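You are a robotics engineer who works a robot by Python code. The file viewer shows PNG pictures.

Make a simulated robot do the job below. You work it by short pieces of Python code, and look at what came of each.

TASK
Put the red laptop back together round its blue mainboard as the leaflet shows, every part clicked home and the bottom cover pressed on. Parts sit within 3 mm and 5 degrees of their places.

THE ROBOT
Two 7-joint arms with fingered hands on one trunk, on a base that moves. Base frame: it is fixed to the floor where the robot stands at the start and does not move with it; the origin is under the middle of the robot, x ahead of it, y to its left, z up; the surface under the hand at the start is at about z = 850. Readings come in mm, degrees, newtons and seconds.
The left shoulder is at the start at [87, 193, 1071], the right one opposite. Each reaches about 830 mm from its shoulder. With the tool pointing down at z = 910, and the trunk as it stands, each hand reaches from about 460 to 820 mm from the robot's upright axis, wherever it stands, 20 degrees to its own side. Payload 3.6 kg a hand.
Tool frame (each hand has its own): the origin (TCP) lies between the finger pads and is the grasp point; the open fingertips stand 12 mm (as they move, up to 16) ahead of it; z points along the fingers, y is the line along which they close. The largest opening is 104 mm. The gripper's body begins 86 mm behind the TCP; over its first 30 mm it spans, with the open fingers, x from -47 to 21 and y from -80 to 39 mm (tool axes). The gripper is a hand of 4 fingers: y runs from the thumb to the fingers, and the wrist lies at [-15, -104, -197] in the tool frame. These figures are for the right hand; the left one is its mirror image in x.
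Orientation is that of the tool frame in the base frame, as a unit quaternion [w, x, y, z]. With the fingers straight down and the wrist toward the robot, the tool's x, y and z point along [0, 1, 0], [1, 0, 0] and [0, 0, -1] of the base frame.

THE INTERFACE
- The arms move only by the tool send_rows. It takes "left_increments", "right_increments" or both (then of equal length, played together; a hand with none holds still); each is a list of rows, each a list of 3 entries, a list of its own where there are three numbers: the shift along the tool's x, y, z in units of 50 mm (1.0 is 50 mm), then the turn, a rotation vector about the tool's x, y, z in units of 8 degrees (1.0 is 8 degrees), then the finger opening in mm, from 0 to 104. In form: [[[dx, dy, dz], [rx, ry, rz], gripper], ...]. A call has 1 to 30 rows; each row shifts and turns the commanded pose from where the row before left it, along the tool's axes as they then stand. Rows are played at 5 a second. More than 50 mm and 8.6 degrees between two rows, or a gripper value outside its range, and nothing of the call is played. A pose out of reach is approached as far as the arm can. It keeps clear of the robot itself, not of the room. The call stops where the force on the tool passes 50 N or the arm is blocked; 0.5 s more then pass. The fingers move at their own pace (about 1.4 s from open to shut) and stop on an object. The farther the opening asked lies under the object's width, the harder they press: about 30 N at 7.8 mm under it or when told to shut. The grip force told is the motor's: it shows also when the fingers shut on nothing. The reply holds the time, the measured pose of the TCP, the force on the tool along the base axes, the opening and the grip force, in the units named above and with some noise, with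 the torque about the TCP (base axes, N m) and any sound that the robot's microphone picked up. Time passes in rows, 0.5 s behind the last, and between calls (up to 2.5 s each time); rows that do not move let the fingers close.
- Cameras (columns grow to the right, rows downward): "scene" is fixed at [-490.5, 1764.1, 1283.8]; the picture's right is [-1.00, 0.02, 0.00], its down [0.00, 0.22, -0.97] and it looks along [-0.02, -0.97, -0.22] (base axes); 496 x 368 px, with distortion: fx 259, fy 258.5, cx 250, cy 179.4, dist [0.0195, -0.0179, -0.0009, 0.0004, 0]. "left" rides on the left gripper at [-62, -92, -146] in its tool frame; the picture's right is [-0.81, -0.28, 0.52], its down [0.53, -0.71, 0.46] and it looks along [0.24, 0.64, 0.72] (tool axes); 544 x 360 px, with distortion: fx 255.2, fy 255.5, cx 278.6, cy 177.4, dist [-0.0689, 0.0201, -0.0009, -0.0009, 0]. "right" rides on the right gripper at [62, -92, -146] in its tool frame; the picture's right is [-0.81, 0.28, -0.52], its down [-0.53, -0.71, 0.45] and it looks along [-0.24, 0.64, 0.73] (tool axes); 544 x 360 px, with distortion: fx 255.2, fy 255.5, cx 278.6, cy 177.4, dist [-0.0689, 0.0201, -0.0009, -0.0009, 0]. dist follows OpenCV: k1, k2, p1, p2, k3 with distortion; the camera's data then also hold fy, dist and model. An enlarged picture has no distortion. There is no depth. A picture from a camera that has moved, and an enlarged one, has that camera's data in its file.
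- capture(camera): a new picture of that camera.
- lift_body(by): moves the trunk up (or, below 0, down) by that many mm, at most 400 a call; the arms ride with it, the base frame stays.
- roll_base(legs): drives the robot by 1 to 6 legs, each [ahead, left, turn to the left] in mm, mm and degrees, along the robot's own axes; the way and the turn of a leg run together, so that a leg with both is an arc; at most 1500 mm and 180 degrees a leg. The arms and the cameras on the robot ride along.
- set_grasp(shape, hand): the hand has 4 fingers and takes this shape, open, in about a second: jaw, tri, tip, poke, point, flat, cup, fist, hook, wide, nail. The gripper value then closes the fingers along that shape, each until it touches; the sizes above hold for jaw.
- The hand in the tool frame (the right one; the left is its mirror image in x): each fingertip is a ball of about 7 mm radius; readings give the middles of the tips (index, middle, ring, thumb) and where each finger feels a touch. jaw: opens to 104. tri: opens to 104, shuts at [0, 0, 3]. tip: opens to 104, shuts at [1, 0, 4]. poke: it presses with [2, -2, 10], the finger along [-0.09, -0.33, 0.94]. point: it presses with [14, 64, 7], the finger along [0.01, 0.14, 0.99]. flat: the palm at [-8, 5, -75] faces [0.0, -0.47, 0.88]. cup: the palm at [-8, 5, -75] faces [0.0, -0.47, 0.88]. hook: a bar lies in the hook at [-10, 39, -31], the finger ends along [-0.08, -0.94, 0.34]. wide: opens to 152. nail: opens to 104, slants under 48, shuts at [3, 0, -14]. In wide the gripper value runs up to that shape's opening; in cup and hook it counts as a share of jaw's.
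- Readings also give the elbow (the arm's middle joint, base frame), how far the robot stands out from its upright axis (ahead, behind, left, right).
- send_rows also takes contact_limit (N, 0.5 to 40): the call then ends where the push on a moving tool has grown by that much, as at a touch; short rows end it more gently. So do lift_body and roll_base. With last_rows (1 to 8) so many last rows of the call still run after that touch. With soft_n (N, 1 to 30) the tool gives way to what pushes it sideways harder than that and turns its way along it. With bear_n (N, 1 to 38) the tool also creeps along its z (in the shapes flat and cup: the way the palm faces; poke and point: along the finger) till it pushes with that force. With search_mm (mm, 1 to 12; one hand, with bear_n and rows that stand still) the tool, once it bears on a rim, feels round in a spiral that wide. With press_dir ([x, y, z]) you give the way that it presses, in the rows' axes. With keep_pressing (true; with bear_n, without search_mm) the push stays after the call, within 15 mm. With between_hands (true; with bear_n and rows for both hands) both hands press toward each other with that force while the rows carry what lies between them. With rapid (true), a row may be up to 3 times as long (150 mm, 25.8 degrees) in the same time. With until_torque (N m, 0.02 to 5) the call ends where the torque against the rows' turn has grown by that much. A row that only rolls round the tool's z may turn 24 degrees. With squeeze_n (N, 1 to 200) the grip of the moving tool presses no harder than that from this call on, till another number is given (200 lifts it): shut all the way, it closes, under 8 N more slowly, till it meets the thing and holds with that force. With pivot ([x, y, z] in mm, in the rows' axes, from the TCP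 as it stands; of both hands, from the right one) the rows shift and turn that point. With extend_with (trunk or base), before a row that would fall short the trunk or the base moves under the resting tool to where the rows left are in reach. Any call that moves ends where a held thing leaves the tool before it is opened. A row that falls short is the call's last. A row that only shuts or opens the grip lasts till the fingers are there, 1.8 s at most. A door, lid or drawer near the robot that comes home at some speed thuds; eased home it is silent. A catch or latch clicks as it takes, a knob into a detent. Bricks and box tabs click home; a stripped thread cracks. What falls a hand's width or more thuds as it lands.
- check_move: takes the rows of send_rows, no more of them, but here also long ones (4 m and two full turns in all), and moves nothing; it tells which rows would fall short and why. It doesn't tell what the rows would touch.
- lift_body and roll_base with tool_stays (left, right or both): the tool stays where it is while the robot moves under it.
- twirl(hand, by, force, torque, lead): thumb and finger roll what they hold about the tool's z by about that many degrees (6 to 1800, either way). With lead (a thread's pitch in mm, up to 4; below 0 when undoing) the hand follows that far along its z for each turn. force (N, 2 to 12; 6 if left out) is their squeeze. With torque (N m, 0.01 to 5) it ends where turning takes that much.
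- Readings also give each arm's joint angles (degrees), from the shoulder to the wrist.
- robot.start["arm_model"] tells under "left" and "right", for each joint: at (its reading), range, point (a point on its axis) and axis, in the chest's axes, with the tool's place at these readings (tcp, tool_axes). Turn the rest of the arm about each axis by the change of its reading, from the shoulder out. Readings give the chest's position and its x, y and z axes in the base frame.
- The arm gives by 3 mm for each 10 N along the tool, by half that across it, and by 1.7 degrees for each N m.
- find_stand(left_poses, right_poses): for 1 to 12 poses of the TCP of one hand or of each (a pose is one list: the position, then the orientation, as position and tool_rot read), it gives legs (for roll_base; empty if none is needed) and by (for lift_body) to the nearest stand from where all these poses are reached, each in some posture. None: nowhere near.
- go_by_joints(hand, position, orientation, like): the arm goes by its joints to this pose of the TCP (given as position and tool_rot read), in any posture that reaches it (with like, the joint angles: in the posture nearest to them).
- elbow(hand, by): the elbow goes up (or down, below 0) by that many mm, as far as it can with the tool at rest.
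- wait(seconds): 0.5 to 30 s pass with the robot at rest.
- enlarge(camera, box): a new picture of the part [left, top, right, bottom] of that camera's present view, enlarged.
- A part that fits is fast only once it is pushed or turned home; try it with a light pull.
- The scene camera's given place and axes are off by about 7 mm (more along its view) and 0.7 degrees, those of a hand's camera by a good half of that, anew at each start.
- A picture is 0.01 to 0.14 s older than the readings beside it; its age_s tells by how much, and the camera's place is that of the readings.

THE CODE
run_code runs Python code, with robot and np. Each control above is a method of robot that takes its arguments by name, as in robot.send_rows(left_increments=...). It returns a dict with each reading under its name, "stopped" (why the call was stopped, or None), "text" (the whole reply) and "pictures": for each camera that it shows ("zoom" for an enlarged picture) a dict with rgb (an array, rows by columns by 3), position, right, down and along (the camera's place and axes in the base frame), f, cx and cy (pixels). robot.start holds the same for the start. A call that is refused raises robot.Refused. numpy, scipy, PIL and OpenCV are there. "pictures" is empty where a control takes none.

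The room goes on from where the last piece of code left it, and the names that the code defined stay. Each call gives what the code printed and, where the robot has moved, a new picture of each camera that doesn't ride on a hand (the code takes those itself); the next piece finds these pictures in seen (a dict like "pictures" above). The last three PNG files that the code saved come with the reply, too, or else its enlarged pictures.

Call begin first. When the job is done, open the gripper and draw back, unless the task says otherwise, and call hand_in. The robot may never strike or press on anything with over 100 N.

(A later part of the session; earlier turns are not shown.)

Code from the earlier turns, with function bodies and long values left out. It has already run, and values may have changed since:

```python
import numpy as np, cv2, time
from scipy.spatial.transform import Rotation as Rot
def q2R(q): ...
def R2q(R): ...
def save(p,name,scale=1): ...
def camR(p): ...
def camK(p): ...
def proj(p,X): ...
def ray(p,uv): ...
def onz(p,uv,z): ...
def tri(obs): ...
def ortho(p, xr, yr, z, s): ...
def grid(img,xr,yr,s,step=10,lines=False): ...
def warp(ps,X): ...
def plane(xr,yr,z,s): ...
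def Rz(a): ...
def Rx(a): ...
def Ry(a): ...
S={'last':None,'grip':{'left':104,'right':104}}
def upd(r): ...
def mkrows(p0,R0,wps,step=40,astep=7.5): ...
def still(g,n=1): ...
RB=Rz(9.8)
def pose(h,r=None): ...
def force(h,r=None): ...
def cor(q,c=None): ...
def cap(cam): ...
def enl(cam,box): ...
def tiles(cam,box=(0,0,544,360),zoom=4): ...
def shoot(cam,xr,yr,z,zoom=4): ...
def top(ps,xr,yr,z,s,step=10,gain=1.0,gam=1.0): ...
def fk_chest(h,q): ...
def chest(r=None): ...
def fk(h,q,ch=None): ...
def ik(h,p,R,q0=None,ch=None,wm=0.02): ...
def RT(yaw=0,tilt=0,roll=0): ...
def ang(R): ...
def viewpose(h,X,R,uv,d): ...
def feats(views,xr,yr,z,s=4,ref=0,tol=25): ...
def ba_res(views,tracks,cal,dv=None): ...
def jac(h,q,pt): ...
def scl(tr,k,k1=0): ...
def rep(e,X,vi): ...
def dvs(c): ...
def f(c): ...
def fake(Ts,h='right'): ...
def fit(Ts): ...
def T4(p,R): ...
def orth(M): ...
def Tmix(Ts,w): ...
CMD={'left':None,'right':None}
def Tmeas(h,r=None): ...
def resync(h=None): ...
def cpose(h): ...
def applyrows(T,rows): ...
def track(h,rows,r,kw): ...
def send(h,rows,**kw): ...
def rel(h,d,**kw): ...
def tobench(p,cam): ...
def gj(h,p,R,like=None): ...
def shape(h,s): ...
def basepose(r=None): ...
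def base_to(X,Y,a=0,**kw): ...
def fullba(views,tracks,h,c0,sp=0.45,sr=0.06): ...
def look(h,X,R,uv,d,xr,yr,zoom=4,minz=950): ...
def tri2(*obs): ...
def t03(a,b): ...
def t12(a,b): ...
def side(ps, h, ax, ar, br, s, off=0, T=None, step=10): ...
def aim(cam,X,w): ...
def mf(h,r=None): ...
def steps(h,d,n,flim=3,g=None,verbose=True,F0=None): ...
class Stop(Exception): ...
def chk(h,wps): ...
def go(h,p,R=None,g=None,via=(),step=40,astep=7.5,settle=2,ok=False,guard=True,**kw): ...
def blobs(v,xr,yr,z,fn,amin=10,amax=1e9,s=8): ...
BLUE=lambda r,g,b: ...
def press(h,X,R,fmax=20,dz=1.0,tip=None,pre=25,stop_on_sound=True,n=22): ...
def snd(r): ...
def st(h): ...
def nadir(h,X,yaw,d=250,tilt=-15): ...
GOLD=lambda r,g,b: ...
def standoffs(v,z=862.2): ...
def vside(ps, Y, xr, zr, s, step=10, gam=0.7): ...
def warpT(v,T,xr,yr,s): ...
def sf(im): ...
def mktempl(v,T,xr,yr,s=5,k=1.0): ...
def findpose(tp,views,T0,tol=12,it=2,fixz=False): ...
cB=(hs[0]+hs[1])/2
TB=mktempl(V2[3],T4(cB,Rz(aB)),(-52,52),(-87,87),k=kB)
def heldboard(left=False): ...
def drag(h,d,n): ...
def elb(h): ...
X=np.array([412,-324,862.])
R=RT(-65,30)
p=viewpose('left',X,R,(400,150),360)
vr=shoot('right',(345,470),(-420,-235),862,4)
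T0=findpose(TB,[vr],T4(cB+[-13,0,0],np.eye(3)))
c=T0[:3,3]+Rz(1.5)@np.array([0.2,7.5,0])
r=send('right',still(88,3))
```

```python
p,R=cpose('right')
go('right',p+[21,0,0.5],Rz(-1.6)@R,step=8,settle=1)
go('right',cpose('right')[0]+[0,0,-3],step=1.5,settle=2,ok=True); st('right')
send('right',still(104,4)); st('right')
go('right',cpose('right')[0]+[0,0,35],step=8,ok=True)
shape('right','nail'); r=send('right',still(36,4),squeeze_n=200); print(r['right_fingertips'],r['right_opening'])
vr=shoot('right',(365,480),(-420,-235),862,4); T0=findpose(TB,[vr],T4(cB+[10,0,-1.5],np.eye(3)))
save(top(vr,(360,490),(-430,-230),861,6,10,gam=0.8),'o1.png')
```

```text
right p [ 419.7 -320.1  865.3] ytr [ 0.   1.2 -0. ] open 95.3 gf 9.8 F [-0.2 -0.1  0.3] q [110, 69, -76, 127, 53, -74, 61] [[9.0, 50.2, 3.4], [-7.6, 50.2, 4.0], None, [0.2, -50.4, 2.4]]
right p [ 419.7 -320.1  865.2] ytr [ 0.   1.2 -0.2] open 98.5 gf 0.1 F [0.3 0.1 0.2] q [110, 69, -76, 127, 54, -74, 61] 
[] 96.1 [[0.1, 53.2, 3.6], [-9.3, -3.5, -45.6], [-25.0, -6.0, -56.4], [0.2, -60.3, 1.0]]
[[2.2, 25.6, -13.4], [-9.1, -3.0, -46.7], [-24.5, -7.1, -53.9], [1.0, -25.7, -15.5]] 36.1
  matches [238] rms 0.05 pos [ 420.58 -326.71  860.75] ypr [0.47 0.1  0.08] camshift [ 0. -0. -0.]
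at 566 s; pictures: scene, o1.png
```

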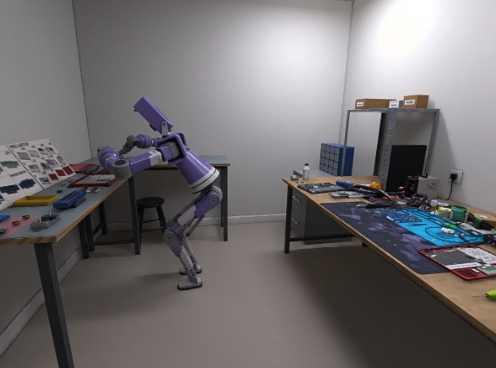

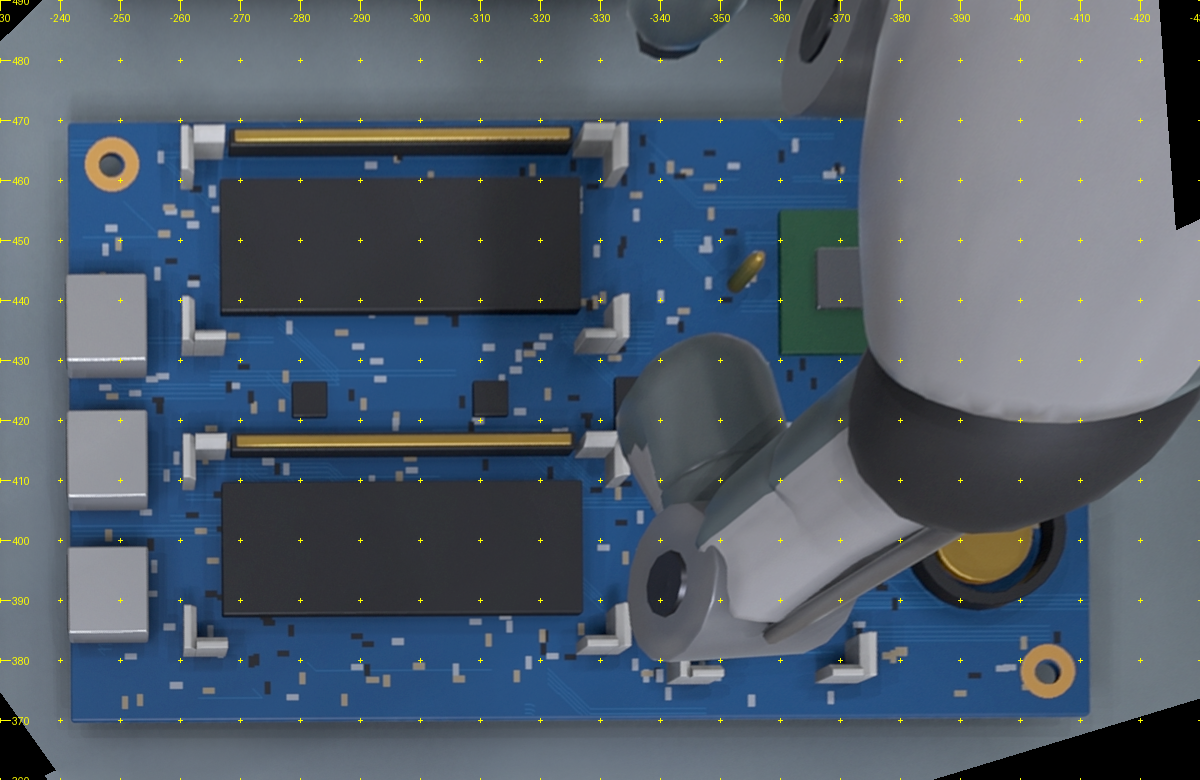

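```python
go('right',[402.5,-318.4,866],RT(0.5,0),g=31,step=10,settle=4); st('right'); print(S['last']['right_fingertips'])
go('right',[402.5,-318.4,858],step=3,settle=4)
steps('right',[0,0,-0.7],9,flim=1.5); st('right')
zs=[aim('left',[402,-318,866],91)]
save(vside(zs,-317,(360,450),(850,890),14),'o1.png')
```

```text
right p [ 400.8 -319.5  865.6] ytr [ 0.5 -0.4 -0.3] open 31.2 gf 0.1 F [-0.1 -0.1 -0.1] q [112, 71, -78, 130, 56, -75, 62] 
[[1.1, 22.5, -13.2], [-9.1, -3.0, -46.7], [-24.5, -7.1, -53.9], [2.3, -23.0, -15.2]]
 cmd [ 402.6 -318.4  857.3] meas [ 402.9 -318.8  857.3] F [-0.2 -0.1  0.3] op 31.2
 cmd [ 402.6 -318.4  856.6] meas [ 402.4 -318.7  856.9] F [-0.  -0.1  0.3] op 31.3
 cmd [ 402.6 -318.4  855.9] meas [ 401.8 -318.4  856.6] F [ 0.2 -0.1  1.7] op 31.3
right p [ 401.8 -318.4  856.6] ytr [ 0.5 -0.2 -0.3] open 31.3 gf 0.1 F [ 0.3 -0.2  1.7] q [111, 71, -78, 130, 54, -74, 62] [[6.6, 18.6, -6.8], None, None, None]
at 573 s; pictures: scene, o1.png
```

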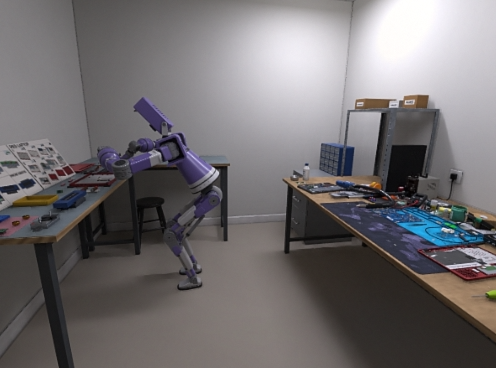

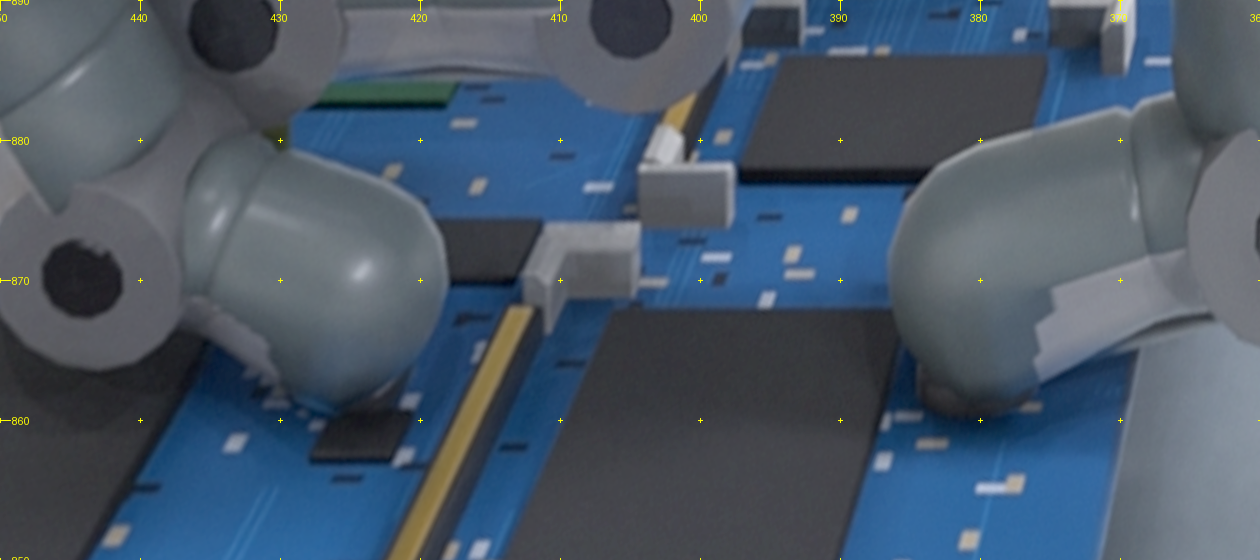

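```python
rel('right',[0,0,2],ok=True)
go('right',[402.7,-319.6,857.2],RT(0.5,3),settle=4,ok=True)
for i in range(6):
    steps('right',[0,0,-0.6],1,flim=9,F0=np.zeros(3)); t=S['last'].get('right_touch'); print(t)
    if mf('right')[2]>2.2: break
st('right')
zs=[aim('left',[402,-318,866],91)]
save(vside(zs,-317,(360,450),(850,890),14),'o1.png')
```

```text
cmd [ 402.7 -319.6  856.3] meas [ 402.5 -319.5  855.2] F [-0.2  0.4  0.1] op 30.8
None
 cmd [ 402.7 -319.6  855.7] meas [ 402.6 -318.9  856. ] F [-0.4  0.1  1.1] op 30.8
[None, None, None, [1.4, -24.0, -6.8]]
 cmd [ 402.7 -319.6  855.1] meas [ 403.  -319.8  855.6] F [-1.   0.3  2. ] op 30.7
[None, None, None, [-0.8, -24.5, -6.9]]
 cmd [ 402.7 -319.6  854.5] meas [ 403.2 -319.8  855.7] F [-0.2 -0.4  1.8] op 31.5
[[6.4, 18.7, -6.3], None, None, [-0.4, -24.6, -6.8]]
 cmd [ 402.7 -319.6  853.9] meas [ 403.3 -319.8  855.7] F [0.1 0.3 4.7] op 31.2
[[6.2, 18.7, -6.3], None, None, [-1.3, -25.5, -6.9]]
right p [ 403.3 -319.8  855.7] ytr [0.4 2.7 0. ] open 31.2 gf 0.1 F [0.1 0.3 4.7] q [110, 72, -78, 132, 50, -72, 64] [[6.2, 18.7, -6.3], None, None, [-1.3, -25.5, -6.9]]
at 580 s; pictures: scene, o1.png
```

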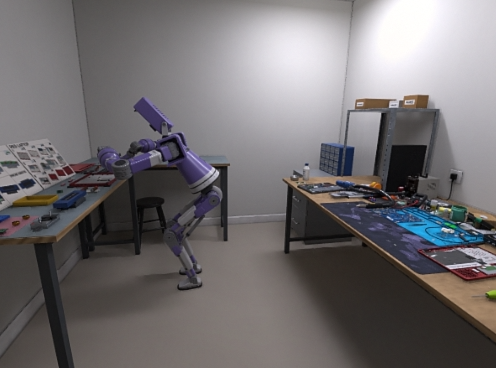

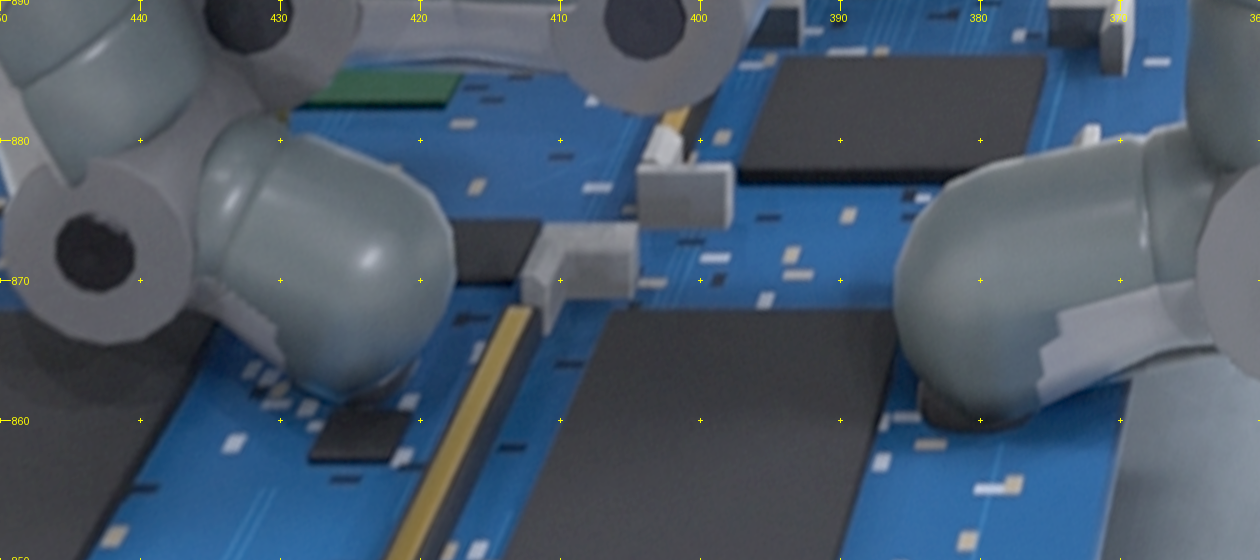

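```python
rel('right',[0,0,0.6],ok=True)
r=send('right',still(14,6),squeeze_n=6); st('right'); print(r['right_fingertips'])
zs=[aim('left',[402,-318,866],91)]
save(vside(zs,-317,(360,450),(850,890),14),'o1.png')
```

```text
right p [ 402.6 -320.3  855.3] ytr [ 0.6  2.7 -0. ] open 23.9 gf 6.1 F [0.2 0.  2.8] q [110, 72, -78, 132, 50, -72, 64] [[-1.5, 15.2, -7.5], None, None, [-0.6, -16.2, -7.0]]
[[3.4, 18.9, -12.6], [-10.0, -2.8, -56.3], [-24.7, -5.6, -63.7], [2.3, -21.1, -14.8]]
at 582 s; pictures: scene, o1.png
```

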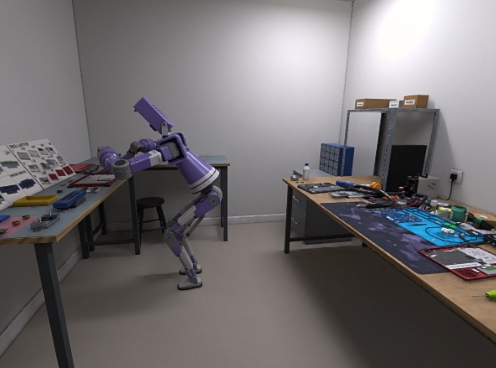

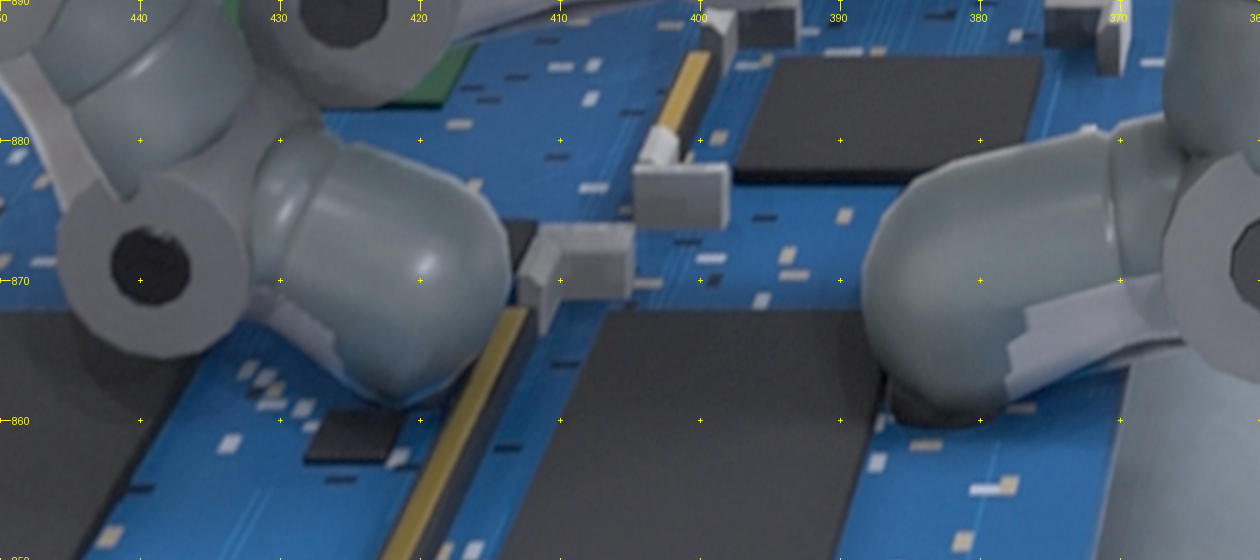

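```python
GB=np.linalg.inv(CMD['right'])@T0
go('right',cpose('right')[0]+[0,0,5],step=1,settle=3,ok=True); st('right')
GB=np.linalg.inv(CMD['right'])@T4(T0[:3,3]+[0,0,2],T0[:3,:3])
T,GB,vs=heldboard()
zs=[aim('left',[402,-318,866],91)]
save(vside(zs,-317,(360,450),(850,890),14),'o1.png')
```

```text
right p [ 403.3 -320.1  860. ] ytr [0.4 2.7 0. ] open 23.6 gf 5.9 F [-0.   0.2 -0.7] q [110, 72, -78, 132, 51, -72, 64] [[-2.0, 14.5, -8.6], None, None, [-1.8, -15.4, -6.8]]
  matches [106] rms 0.054 pos [ 421.06 -326.62  864.92] ypr [-0.07  0.75 -2.06] camshift [ 0. -0.  0.]
  in hand [-6.94 18.5  -4.05] [-0.56  3.57 -2.07]
at 584 s; pictures: scene, o1.png
```

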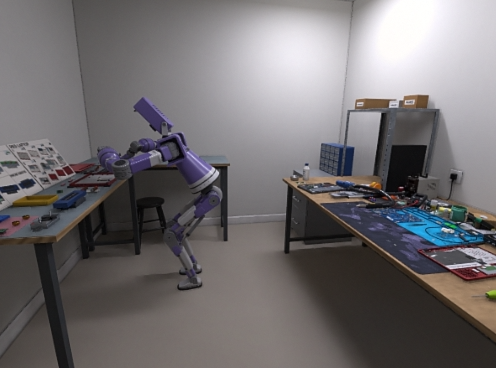

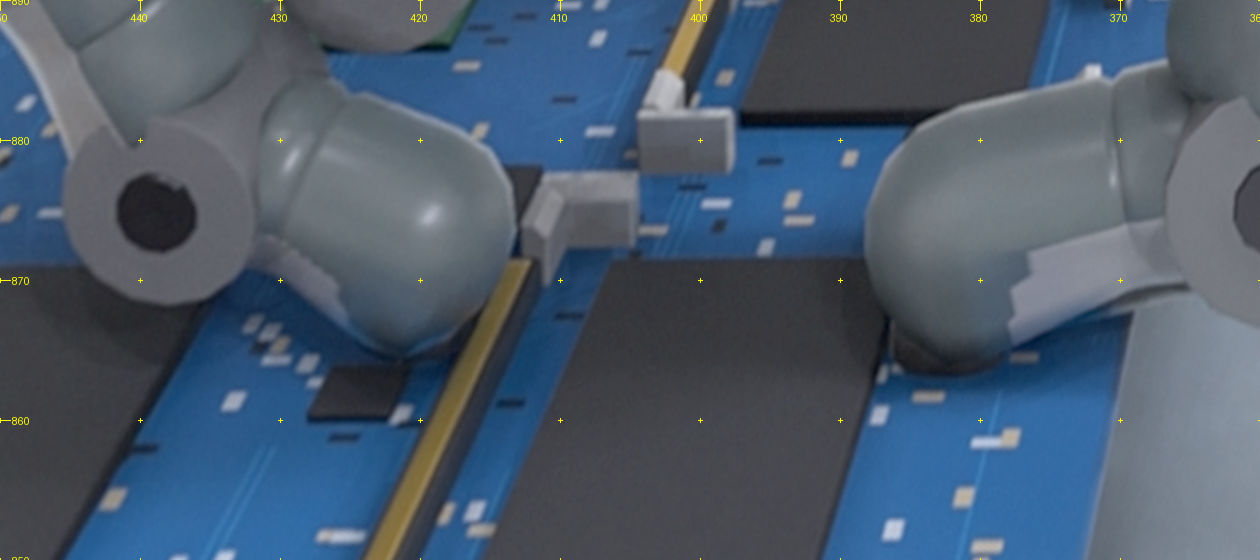

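```python
go('right',cpose('right')[0]+[0,0,3],step=1,settle=3,ok=True); st('right'); T,GB,vs=heldboard()
upd(robot.wait(seconds=5)); st('right'); T,GB,vs=heldboard()
p,R=cpose('right')
go('right',p,via=[(p+[-6,12,0],R),(p+[-6,-12,0],R)],step=10,settle=3,ok=True); st('right'); T,GB,vs=heldboard()
upd(robot.wait(seconds=4)); st('right'); T,GB,vs=heldboard()
save(np.zeros((8,8,3)),'x.png')
```

```text
right p [ 404.  -318.6  861.8] ytr [0.4 2.7 0. ] open 23.6 gf 5.5 F [ 0.2 -0.  -1.2] q [110, 72, -78, 132, 51, -72, 64] [[-2.0, 13.9, -7.1], None, None, [-1.5, -15.7, -7.2]]
  matches [115] rms 0.059 pos [ 421.51 -326.03  867.35] ypr [-0.09  0.75 -2.28] camshift [ 0. -0. -0.]
  in hand [-6.96 18.5  -4.07] [-0.56  3.56 -2.28]
right p [ 404.  -318.6  861.7] ytr [0.4 2.7 0. ] open 22.8 gf 5.8 F [ 0.1 -0.  -1.1] q [110, 72, -78, 132, 51, -72, 64] [[-2.1, 14.4, -6.3], None, None, [-3.0, -16.4, -7.1]]
  matches [112] rms 0.062 pos [ 421.03 -325.96  867.75] ypr [ 1.84 -1.1  -4.96] camshift [-0.  0.  0.]
  in hand [-6.88 18.05 -4.54] [ 1.36  1.71 -4.86]
right p [ 403.6 -321.6  862.5] ytr [0.4 2.7 0. ] open 22.8 gf 5.7 F [-0.1 -0.  -1.2] q [110, 72, -77, 132, 51, -73, 64] [[-2.7, 14.0, -7.0], None, None, [-2.8, -16.5, -6.7]]
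  matches [117] rms 0.057 pos [ 421.15 -327.06  867.93] ypr [ 1.82 -1.13 -5.21] camshift [-0. -0. -0.]
  in hand [-6.9  18.04 -4.55] [ 1.34  1.66 -5.13]
right p [ 403.5 -321.6  862.4] ytr [0.4 2.7 0. ] open 22.9 gf 6.2 F [ 0.  -0.  -1.1] q [110, 72, -77, 132, 51, -73, 64] [[-2.1, 14.1, -7.2], None, None, [-1.9, -15.8, -7.2]]
  matches [124] rms 0.058 pos [ 421.34 -327.19  867.64] ypr [-0.26 -0.16 -3.84] camshift [-0.  0.  0.]
  in hand [-7.04 18.24 -4.27] [-0.74  2.63 -3.86]
at 597 s; pictures: scene, x.png
```

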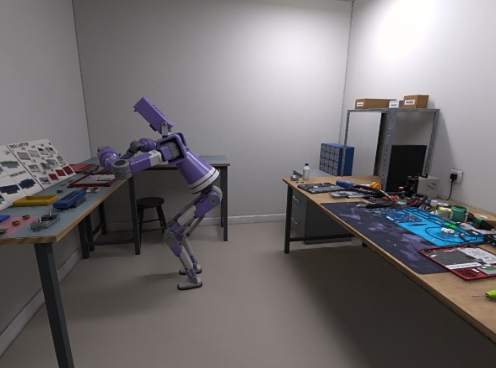

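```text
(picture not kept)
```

```python
Xc=np.array([532.55,15.45,863.]); R=RT(-65,25); p=viewpose('left',Xc,R,(400,170),340); print(p,ik('left',p,R))
def tgt(G,c,Rb=np.eye(3)):
    T=T4(np.array(c,float),Rb)@np.linalg.inv(G); return T[:3,3],T[:3,:3]
pt,Rt=tgt(GB,[532.55,15.45,886]); print(pt,ang(Rt),ik('right',pt,Rt))
go('left',p,R,settle=1,step=50); st('left'); st('right')
T,GB,vs=heldboard()
```

```text
[578.56672873 177.718616   966.79901899] (array([109.89978016,  41.4901286 , -42.97131806,  46.96508259, 112.08287579, -81.72148006, -64.50183474]), np.float64(0.00045820746293333454), np.float64(33.27851994461477))
[514.43265124  22.58398798 881.35985125] [0.56206874 2.67678966 3.83208823] (array([126.93593486,   5.78519916, -92.85872181,  83.35651406,  54.11951209, -76.95578077,  83.6082617 ]), np.float64(0.0033823121731583685), np.float64(28.78519916063))
left p [578.2 178.8 966.7] ytr [-65.1  25.   -0.1] open 30.8 gf 0.0 F [-0.6 -0.4  0.9] q [112, 42, -49, 46, 117, -80, -66] 
right p [ 403.4 -321.4  862.3] ytr [0.4 2.7 0. ] open 22.9 gf 5.7 F [ 0.2 -0.2 -1.5] q [109, 72, -77, 132, 51, -72, 64] [[-2.3, 13.7, -6.5], None, None, [-1.7, -16.2, -6.9]]
  matches [107] rms 0.053 pos [ 421.21 -327.17  867.67] ypr [-0.24 -0.13 -4.03] camshift [-0. -0.  0.]
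  in hand [-7.02 18.23 -4.29] [-0.72  2.66 -4.05]
at 599 s; pictures: scene, 1346_zoom.png, 1347_zoom.png, 1348_zoom.png
```

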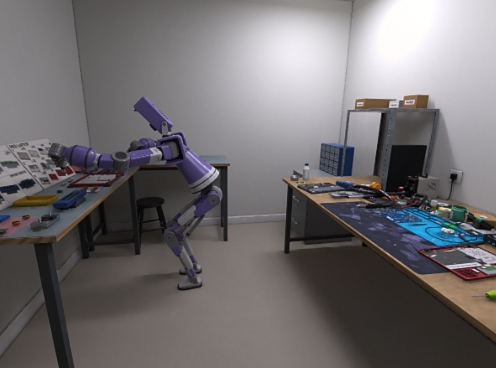

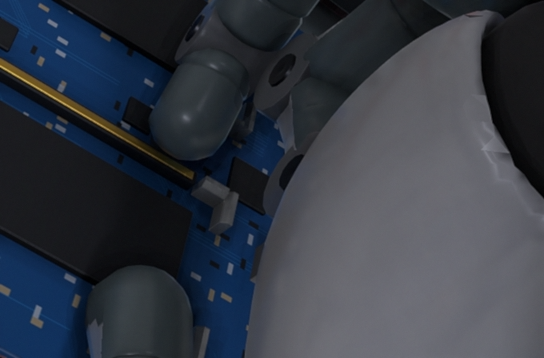

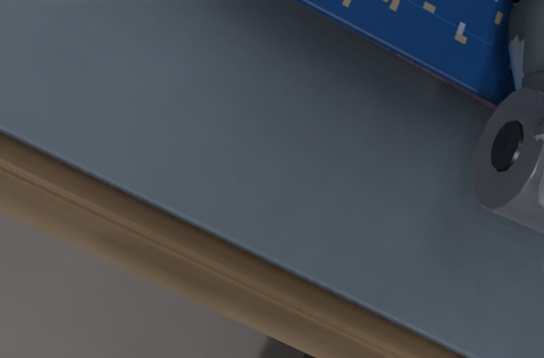

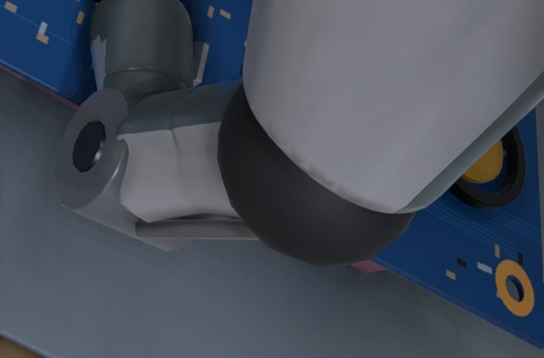

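```python
def lin(h,p,R,step=20,settle=2,ease=True,via=(),**kw):
    # eased straight move
    p0,R0=cpose(h); g=S['grip'][h]; wps=[]
    pts=[(p0,R0)]+list(via)+[(np.array(p,float),R)]
    for (a,Ra),(b,Rb) in zip(pts[:-1],pts[1:]):
        rv=Rot.from_matrix(Ra.T@Rb).as_rotvec(); n=max(2,int(np.ceil(1.5*max(np.linalg.norm(b-a)/step,np.degrees(np.linalg.norm(rv))/7))))
        for i in range(1,n+1):
            t=i/n; t=t*t*(3-2*t); wps.append((a+(np.array(b)-a)*t,Ra@Rot.from_rotvec(rv*t).as_matrix(),g))
    return send(h,mkrows(p0,R0,wps,49,8.4)+still(g,settle),**kw)
pt,Rt=tgt(GB,[421,-327,886]); r=lin('right',pt,Rt,step=6); T,GB,vs=heldboard(); st('right')
e=Rot.from_matrix(T[:3,:3]).as_euler('ZYX',degrees=True)
if not r['stopped'] and abs(e[2])<3 and T[2,3]>883:
    pt,Rt=tgt(GB,[530,13,886]); r=lin('right',pt,Rt,step=30); st('right')
    T,GB,vs=heldboard(True)
    save(cap('right'),'r.png',2)
```

```text
matches [125] rms 0.059 pos [ 421.52 -327.13  887.39] ypr [ 1.15 -0.13 -1.73] camshift [-0.  0.  0.]
  in hand [-6.99 18.31 -4.47] [ 0.52  2.71 -5.67]
right p [ 403.9 -320.2  883.2] ytr [0.3 2.8 4. ] open 22.9 gf 5.8 F [ 0.   0.2 -1.1] q [110, 74, -74, 131, 56, -70, 62] [[-2.5, 14.2, -6.7], None, None, [-1.7, -16.0, -6.8]]
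right p [510.5  20.9 882.8] ytr [-0.9  2.6  5.8] open 22.9 gf 5.5 F [-0.1  0.2 -1.2] q [117, 6, -80, 85, 44, -84, 79] [[-2.2, 14.1, -6.5], None, None, [-0.6, -15.7, -7.3]]
  matches [121, 105] rms 0.055 pos [529.05  12.48 886.93] ypr [ 0.16 -0.06 -1.91] camshift [-0.4 -0.4  0.5  0.4  0.4 -0.5]
  in hand [-7.42 18.06 -5.03] [ 0.73  2.65 -7.65]
at 604 s; pictures: scene, r.png
```

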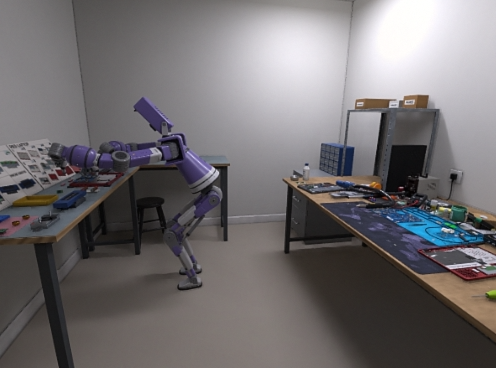

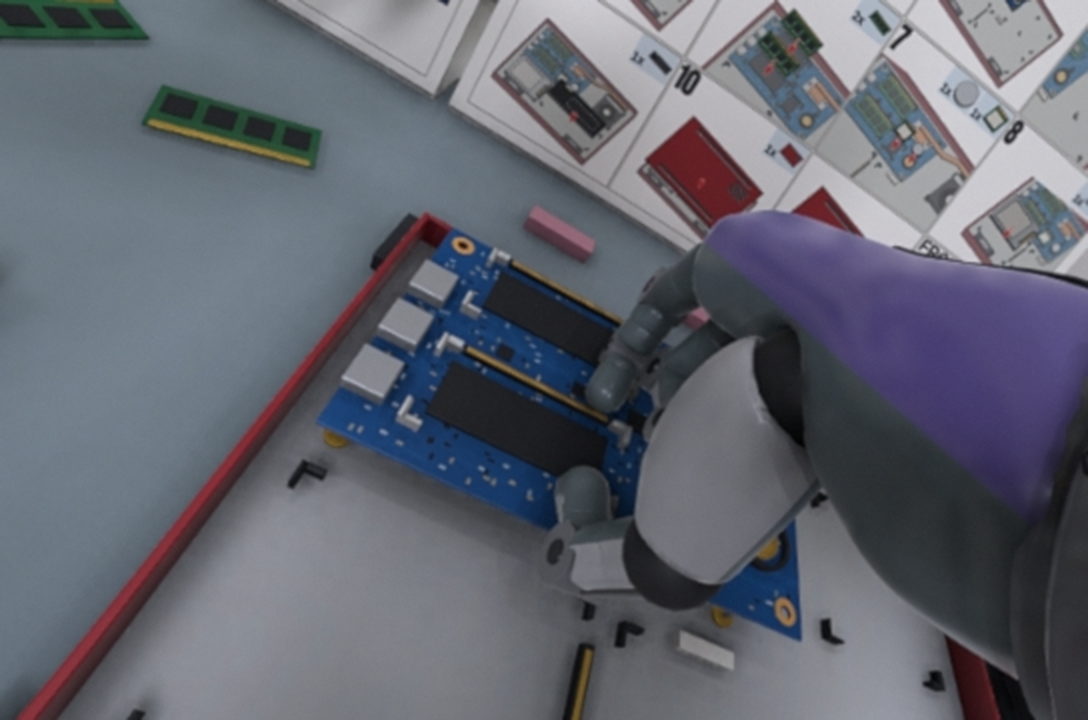

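```python
H1=np.array([42.95,77.8,0]); H2=-H1; P1=np.array([575.5,93.2]); P2=np.array([489.6,-62.3])
def holes(T): 
    a=T[:3,:3]@(H1+[0,0,-1.6])+T[:3,3]; b=T[:3,:3]@(H2+[0,0,-1.6])+T[:3,3]
    print('  hole1',(a[:2]-P1).round(2),'z',a[2].round(1),'hole2',(b[:2]-P2).round(2),'z',b[2].round(1)); return a,b
def align(T,G,z1):
    a,b=holes(T); d=(a-b)[:2]; dy=np.degrees(np.arctan2(*(P1-P2)[::-1])-np.arctan2(*d[::-1]))
    D=T4(np.r_[P1,z1],np.eye(3))@T4([0,0,0],Rz(dy))@T4(-a,np.eye(3)); Tt=D@T@np.linalg.inv(G)
    return Tt[:3,3],Tt[:3,:3]
pt,Rt=align(T,GB,870.0); r=lin('right',pt,Rt,step=7,settle=2); st('right')
T,GB,vs=heldboard(True); holes(T)
save(np.hstack([top(vs[0],(555,595),(73,113),869,14,5),top(vs[0],(470,510),(-82,-42),872,14,5)]),'o1.png')
```

```text
hole1 [-3.72 -2.9 ] z 882.8 hole2 [-3.28 -3.15] z 887.9
right p [515.2  24.3 869.9] ytr [-0.9  2.6  5.8] open 22.9 gf 5.9 F [ 0.  -0.4 -1.2] q [116, 6, -82, 84, 44, -83, 80] [[-1.8, 13.7, -7.2], None, None, [-1.9, -16.2, -6.7]]
  matches [123, 117] rms 0.061 pos [532.35  15.87 874.75] ypr [ 0.12 -0.06 -1.74] camshift [-0.6 -0.3  0.4  0.6  0.3 -0.4]
  in hand [-7.34 17.84 -4.99] [ 0.78  2.65 -7.5 ]
  hole1 [-0.36  0.48] z 870.8 hole2 [-0.03  0.26] z 875.5
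at 605 s; pictures: scene, o1.png
```

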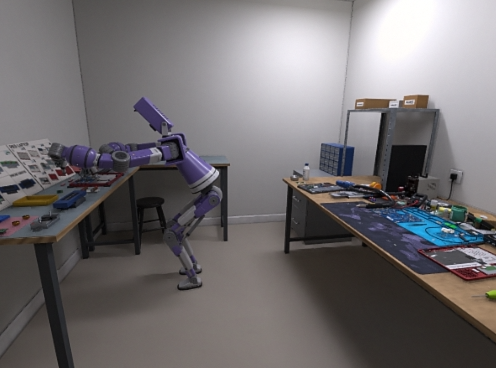

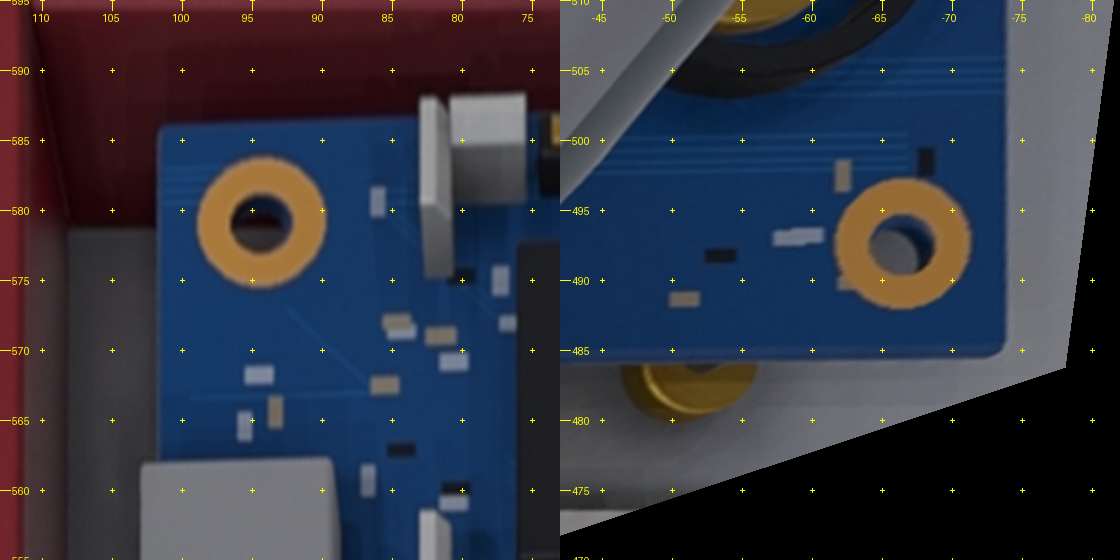

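```python
p,R=cpose('right'); r=lin('right',p+[0.2,-0.35,-6],R,step=3,settle=1); st('right')
T,GB,vs=heldboard(True); a,b=holes(T)
if a[2]<866.5 and np.linalg.norm(b[:2]-P2)<1.2:
    p,R=cpose('right'); r=lin('right',p+[0,0,-5],R,step=3,settle=2); st('right')
    T,GB,vs=heldboard(True); a,b=holes(T)
save(np.hstack([top(vs[0],(555,595),(73,113),a[2]+1.6,14,5),top(vs[0],(470,510),(-82,-42),b[2]+1.6,14,5)]),'o1.png')
```

```text
right p [514.4  23.4 864.1] ytr [-0.8  2.7  6. ] open 22.9 gf 5.4 F [-0.1 -0.3 -1.7] q [116, 6, -82, 84, 43, -82, 80] [[-1.4, 13.9, -6.6], None, None, [-1.6, -16.3, -7.3]]
  matches [119, 112] rms 0.058 pos [532.39  15.35 868.77] ypr [ 0.14 -0.12 -1.34] camshift [-0.6 -0.3  0.4  0.6  0.3 -0.4]
  in hand [-7.29 17.9  -5.01] [ 0.76  2.66 -7.16]
  hole1 [-0.34 -0.01] z 865.4 hole2 [ 0.04 -0.28] z 868.9
right p [513.8  22.9 859.5] ytr [-0.8  2.8  6. ] open 22.9 gf 6.6 F [ 0.1 -0.8 -1.2] q [115, 6, -82, 84, 43, -82, 80] [[-2.1, 14.3, -6.7], None, None, [-2.8, -16.0, -7.4]]
  matches [121, 98] rms 0.054 pos [532.38  15.42 864.07] ypr [-0.16 -0.06 -1.11] camshift [-0.4 -0.3  0.5  0.4  0.3 -0.5]
  in hand [-7.26 18.08 -4.98] [ 0.42  2.68 -6.97]
  hole1 [ 0.04 -0.14] z 861.0 hole2 [-0.39  0.03] z 863.9
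at 608 s; pictures: scene, o1.png
```

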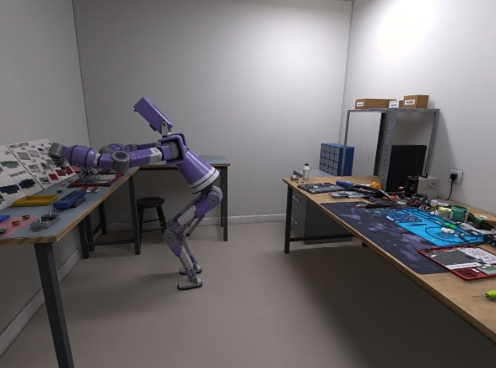

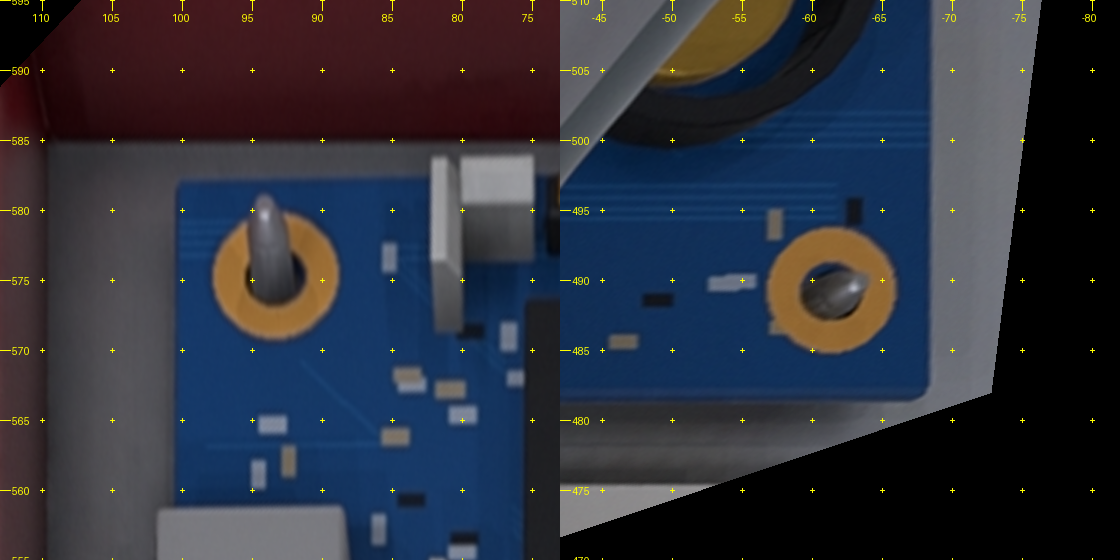

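```python
steps('right',[0,0,-1],6,flim=3.5,F0=np.zeros(3)); st('right')
rel('right',[0,0,1],ok=True)
send('right',still(32,4),squeeze_n=200)
rel('right',[0,0,10],step=4,ok=True); go('right',cpose('right')[0]+[0,0,30],RT(0,0),ok=True)
vr=shoot('right',(475,590),(-75,105),862,4); TBf=findpose(TB,[vr],T4([532.5,15.4,862.5],np.eye(3))); holes(TBf)
save(top(vr,(470,600),(-80,115),862.5,6,10,gam=0.8),'o1.png')
```

```text
cmd [514.9  23.4 857.4] meas [514.3  22.8 857.2] F [ 0.1 -0.8 -0.5] op 22.9
 cmd [514.9  23.4 856.4] meas [514.4  22.8 857. ] F [ 0.2 -0.   1.5] op 23.2
  [right] heard: snap
 cmd [514.9  23.4 855.4] meas [514.3  22.5 856.8] F [ 0.4 -0.9  4.1] op 23.5
right p [514.3  22.5 856.8] ytr [-0.8  2.8  5.9] open 23.5 gf 5.8 F [ 0.4 -0.9  4.1] q [115, 6, -82, 84, 42, -82, 80] [[-2.0, 14.3, -7.5], None, None, [-2.1, -15.3, -6.4]]
  matches [193] rms 0.051 pos [532.88  14.76 862.06] ypr [-0.25  0.07  0.02] camshift [-0.  0.  0.]
  hole1 [ 0.67 -0.82] z 860.4 hole2 [-0.01 -0.55] z 860.5
at 615 s; pictures: scene, o1.png
```

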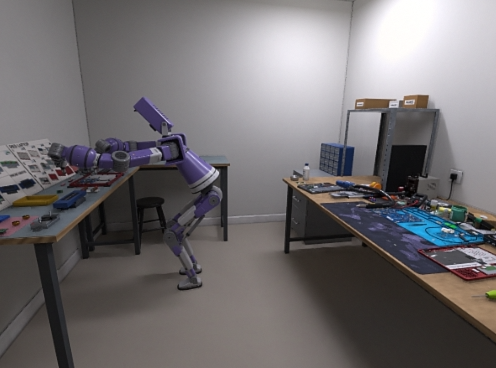

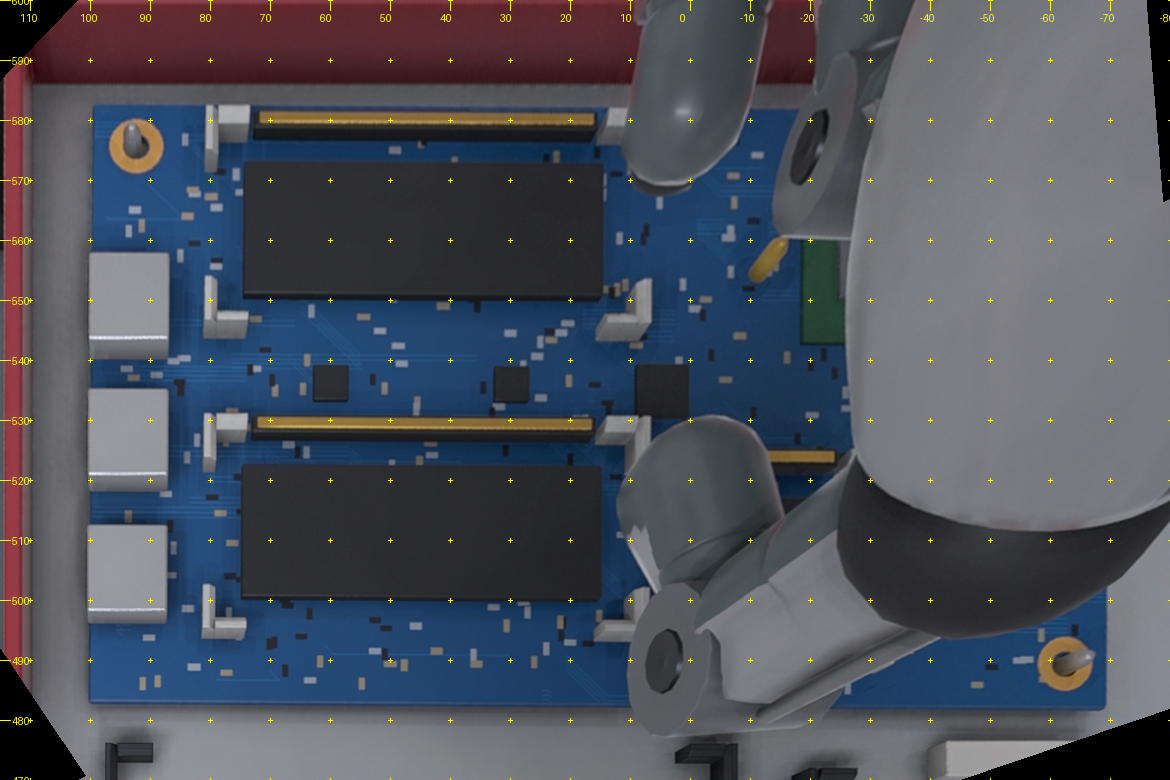

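```python
go('right',[470,-200,980],RT(10,0)); go('left',[450,170,1030],RT(-40,10))
base_to(30,-200); st('left'); st('right'); print(elb('left'),elb('right'))
shape('right','tri')
p,R=nadir('right',[533.5,-151.5,860],20,270); go('right',p,R,settle=3)
FS1=shoot('right',(490,600),(-210,-100),860,6); print(cor(FS1[0])['position'])
p,R=nadir('right',[620,-297,868],20,270); print(p,ik('right',p,R)); 
go('right',p,R,settle=3)
FV1=shoot('right',(595,680),(-340,-255),868,6); print(cor(FV1[0])['position'])
save(top(FS1,(490,600),(-210,-100),863,10,10,gam=0.7),'o1.png'); save(top(FV1,(595,680),(-340,-255),868,10,10,gam=0.6),'o2.png')
```

```text
[] (array([  24.42414914, -204.64339945]), 0.29999999999999893)
left p [ 567.6   57.9 1030.3] ytr [-39.6   9.9   0.1] open 30.8 gf 0.1 F [-0.   0.5  0.3] q [117, 69, -55, 104, 98, -71, -5] 
right p [ 587.6 -312.9  981.5] ytr [ 9.9 -0.1  0.1] open 32.1 gf 0.0 F [-0.3  0.1 -0.7] q [124, 43, -69, 110, 66, -89, 54] 
[ 247.38390829  274.8028601  1068.6       ] [ 360.23328496 -586.47300058 1080.5       ]
[] 100.9 [[7.8, 55.7, 3.3], [-8.3, 55.8, 3.7], [-24.8, -7.1, -55.1], [0.8, -57.8, 1.7]]
[ 530.81515493 -146.29595161 1122.04939728]
[ 689.2024884  -337.79137598  973.16347721] (array([128.09027609,  25.56986852, -70.38031092,  61.32626083,  76.85153009, -88.86256681,  14.26077354]), np.float64(0.00010450416782473902), np.float64(26.13743318826488))
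[ 619.98155021 -292.1235429  1130.32414   ]
at 627 s; pictures: scene, o1.png, o2.png
```

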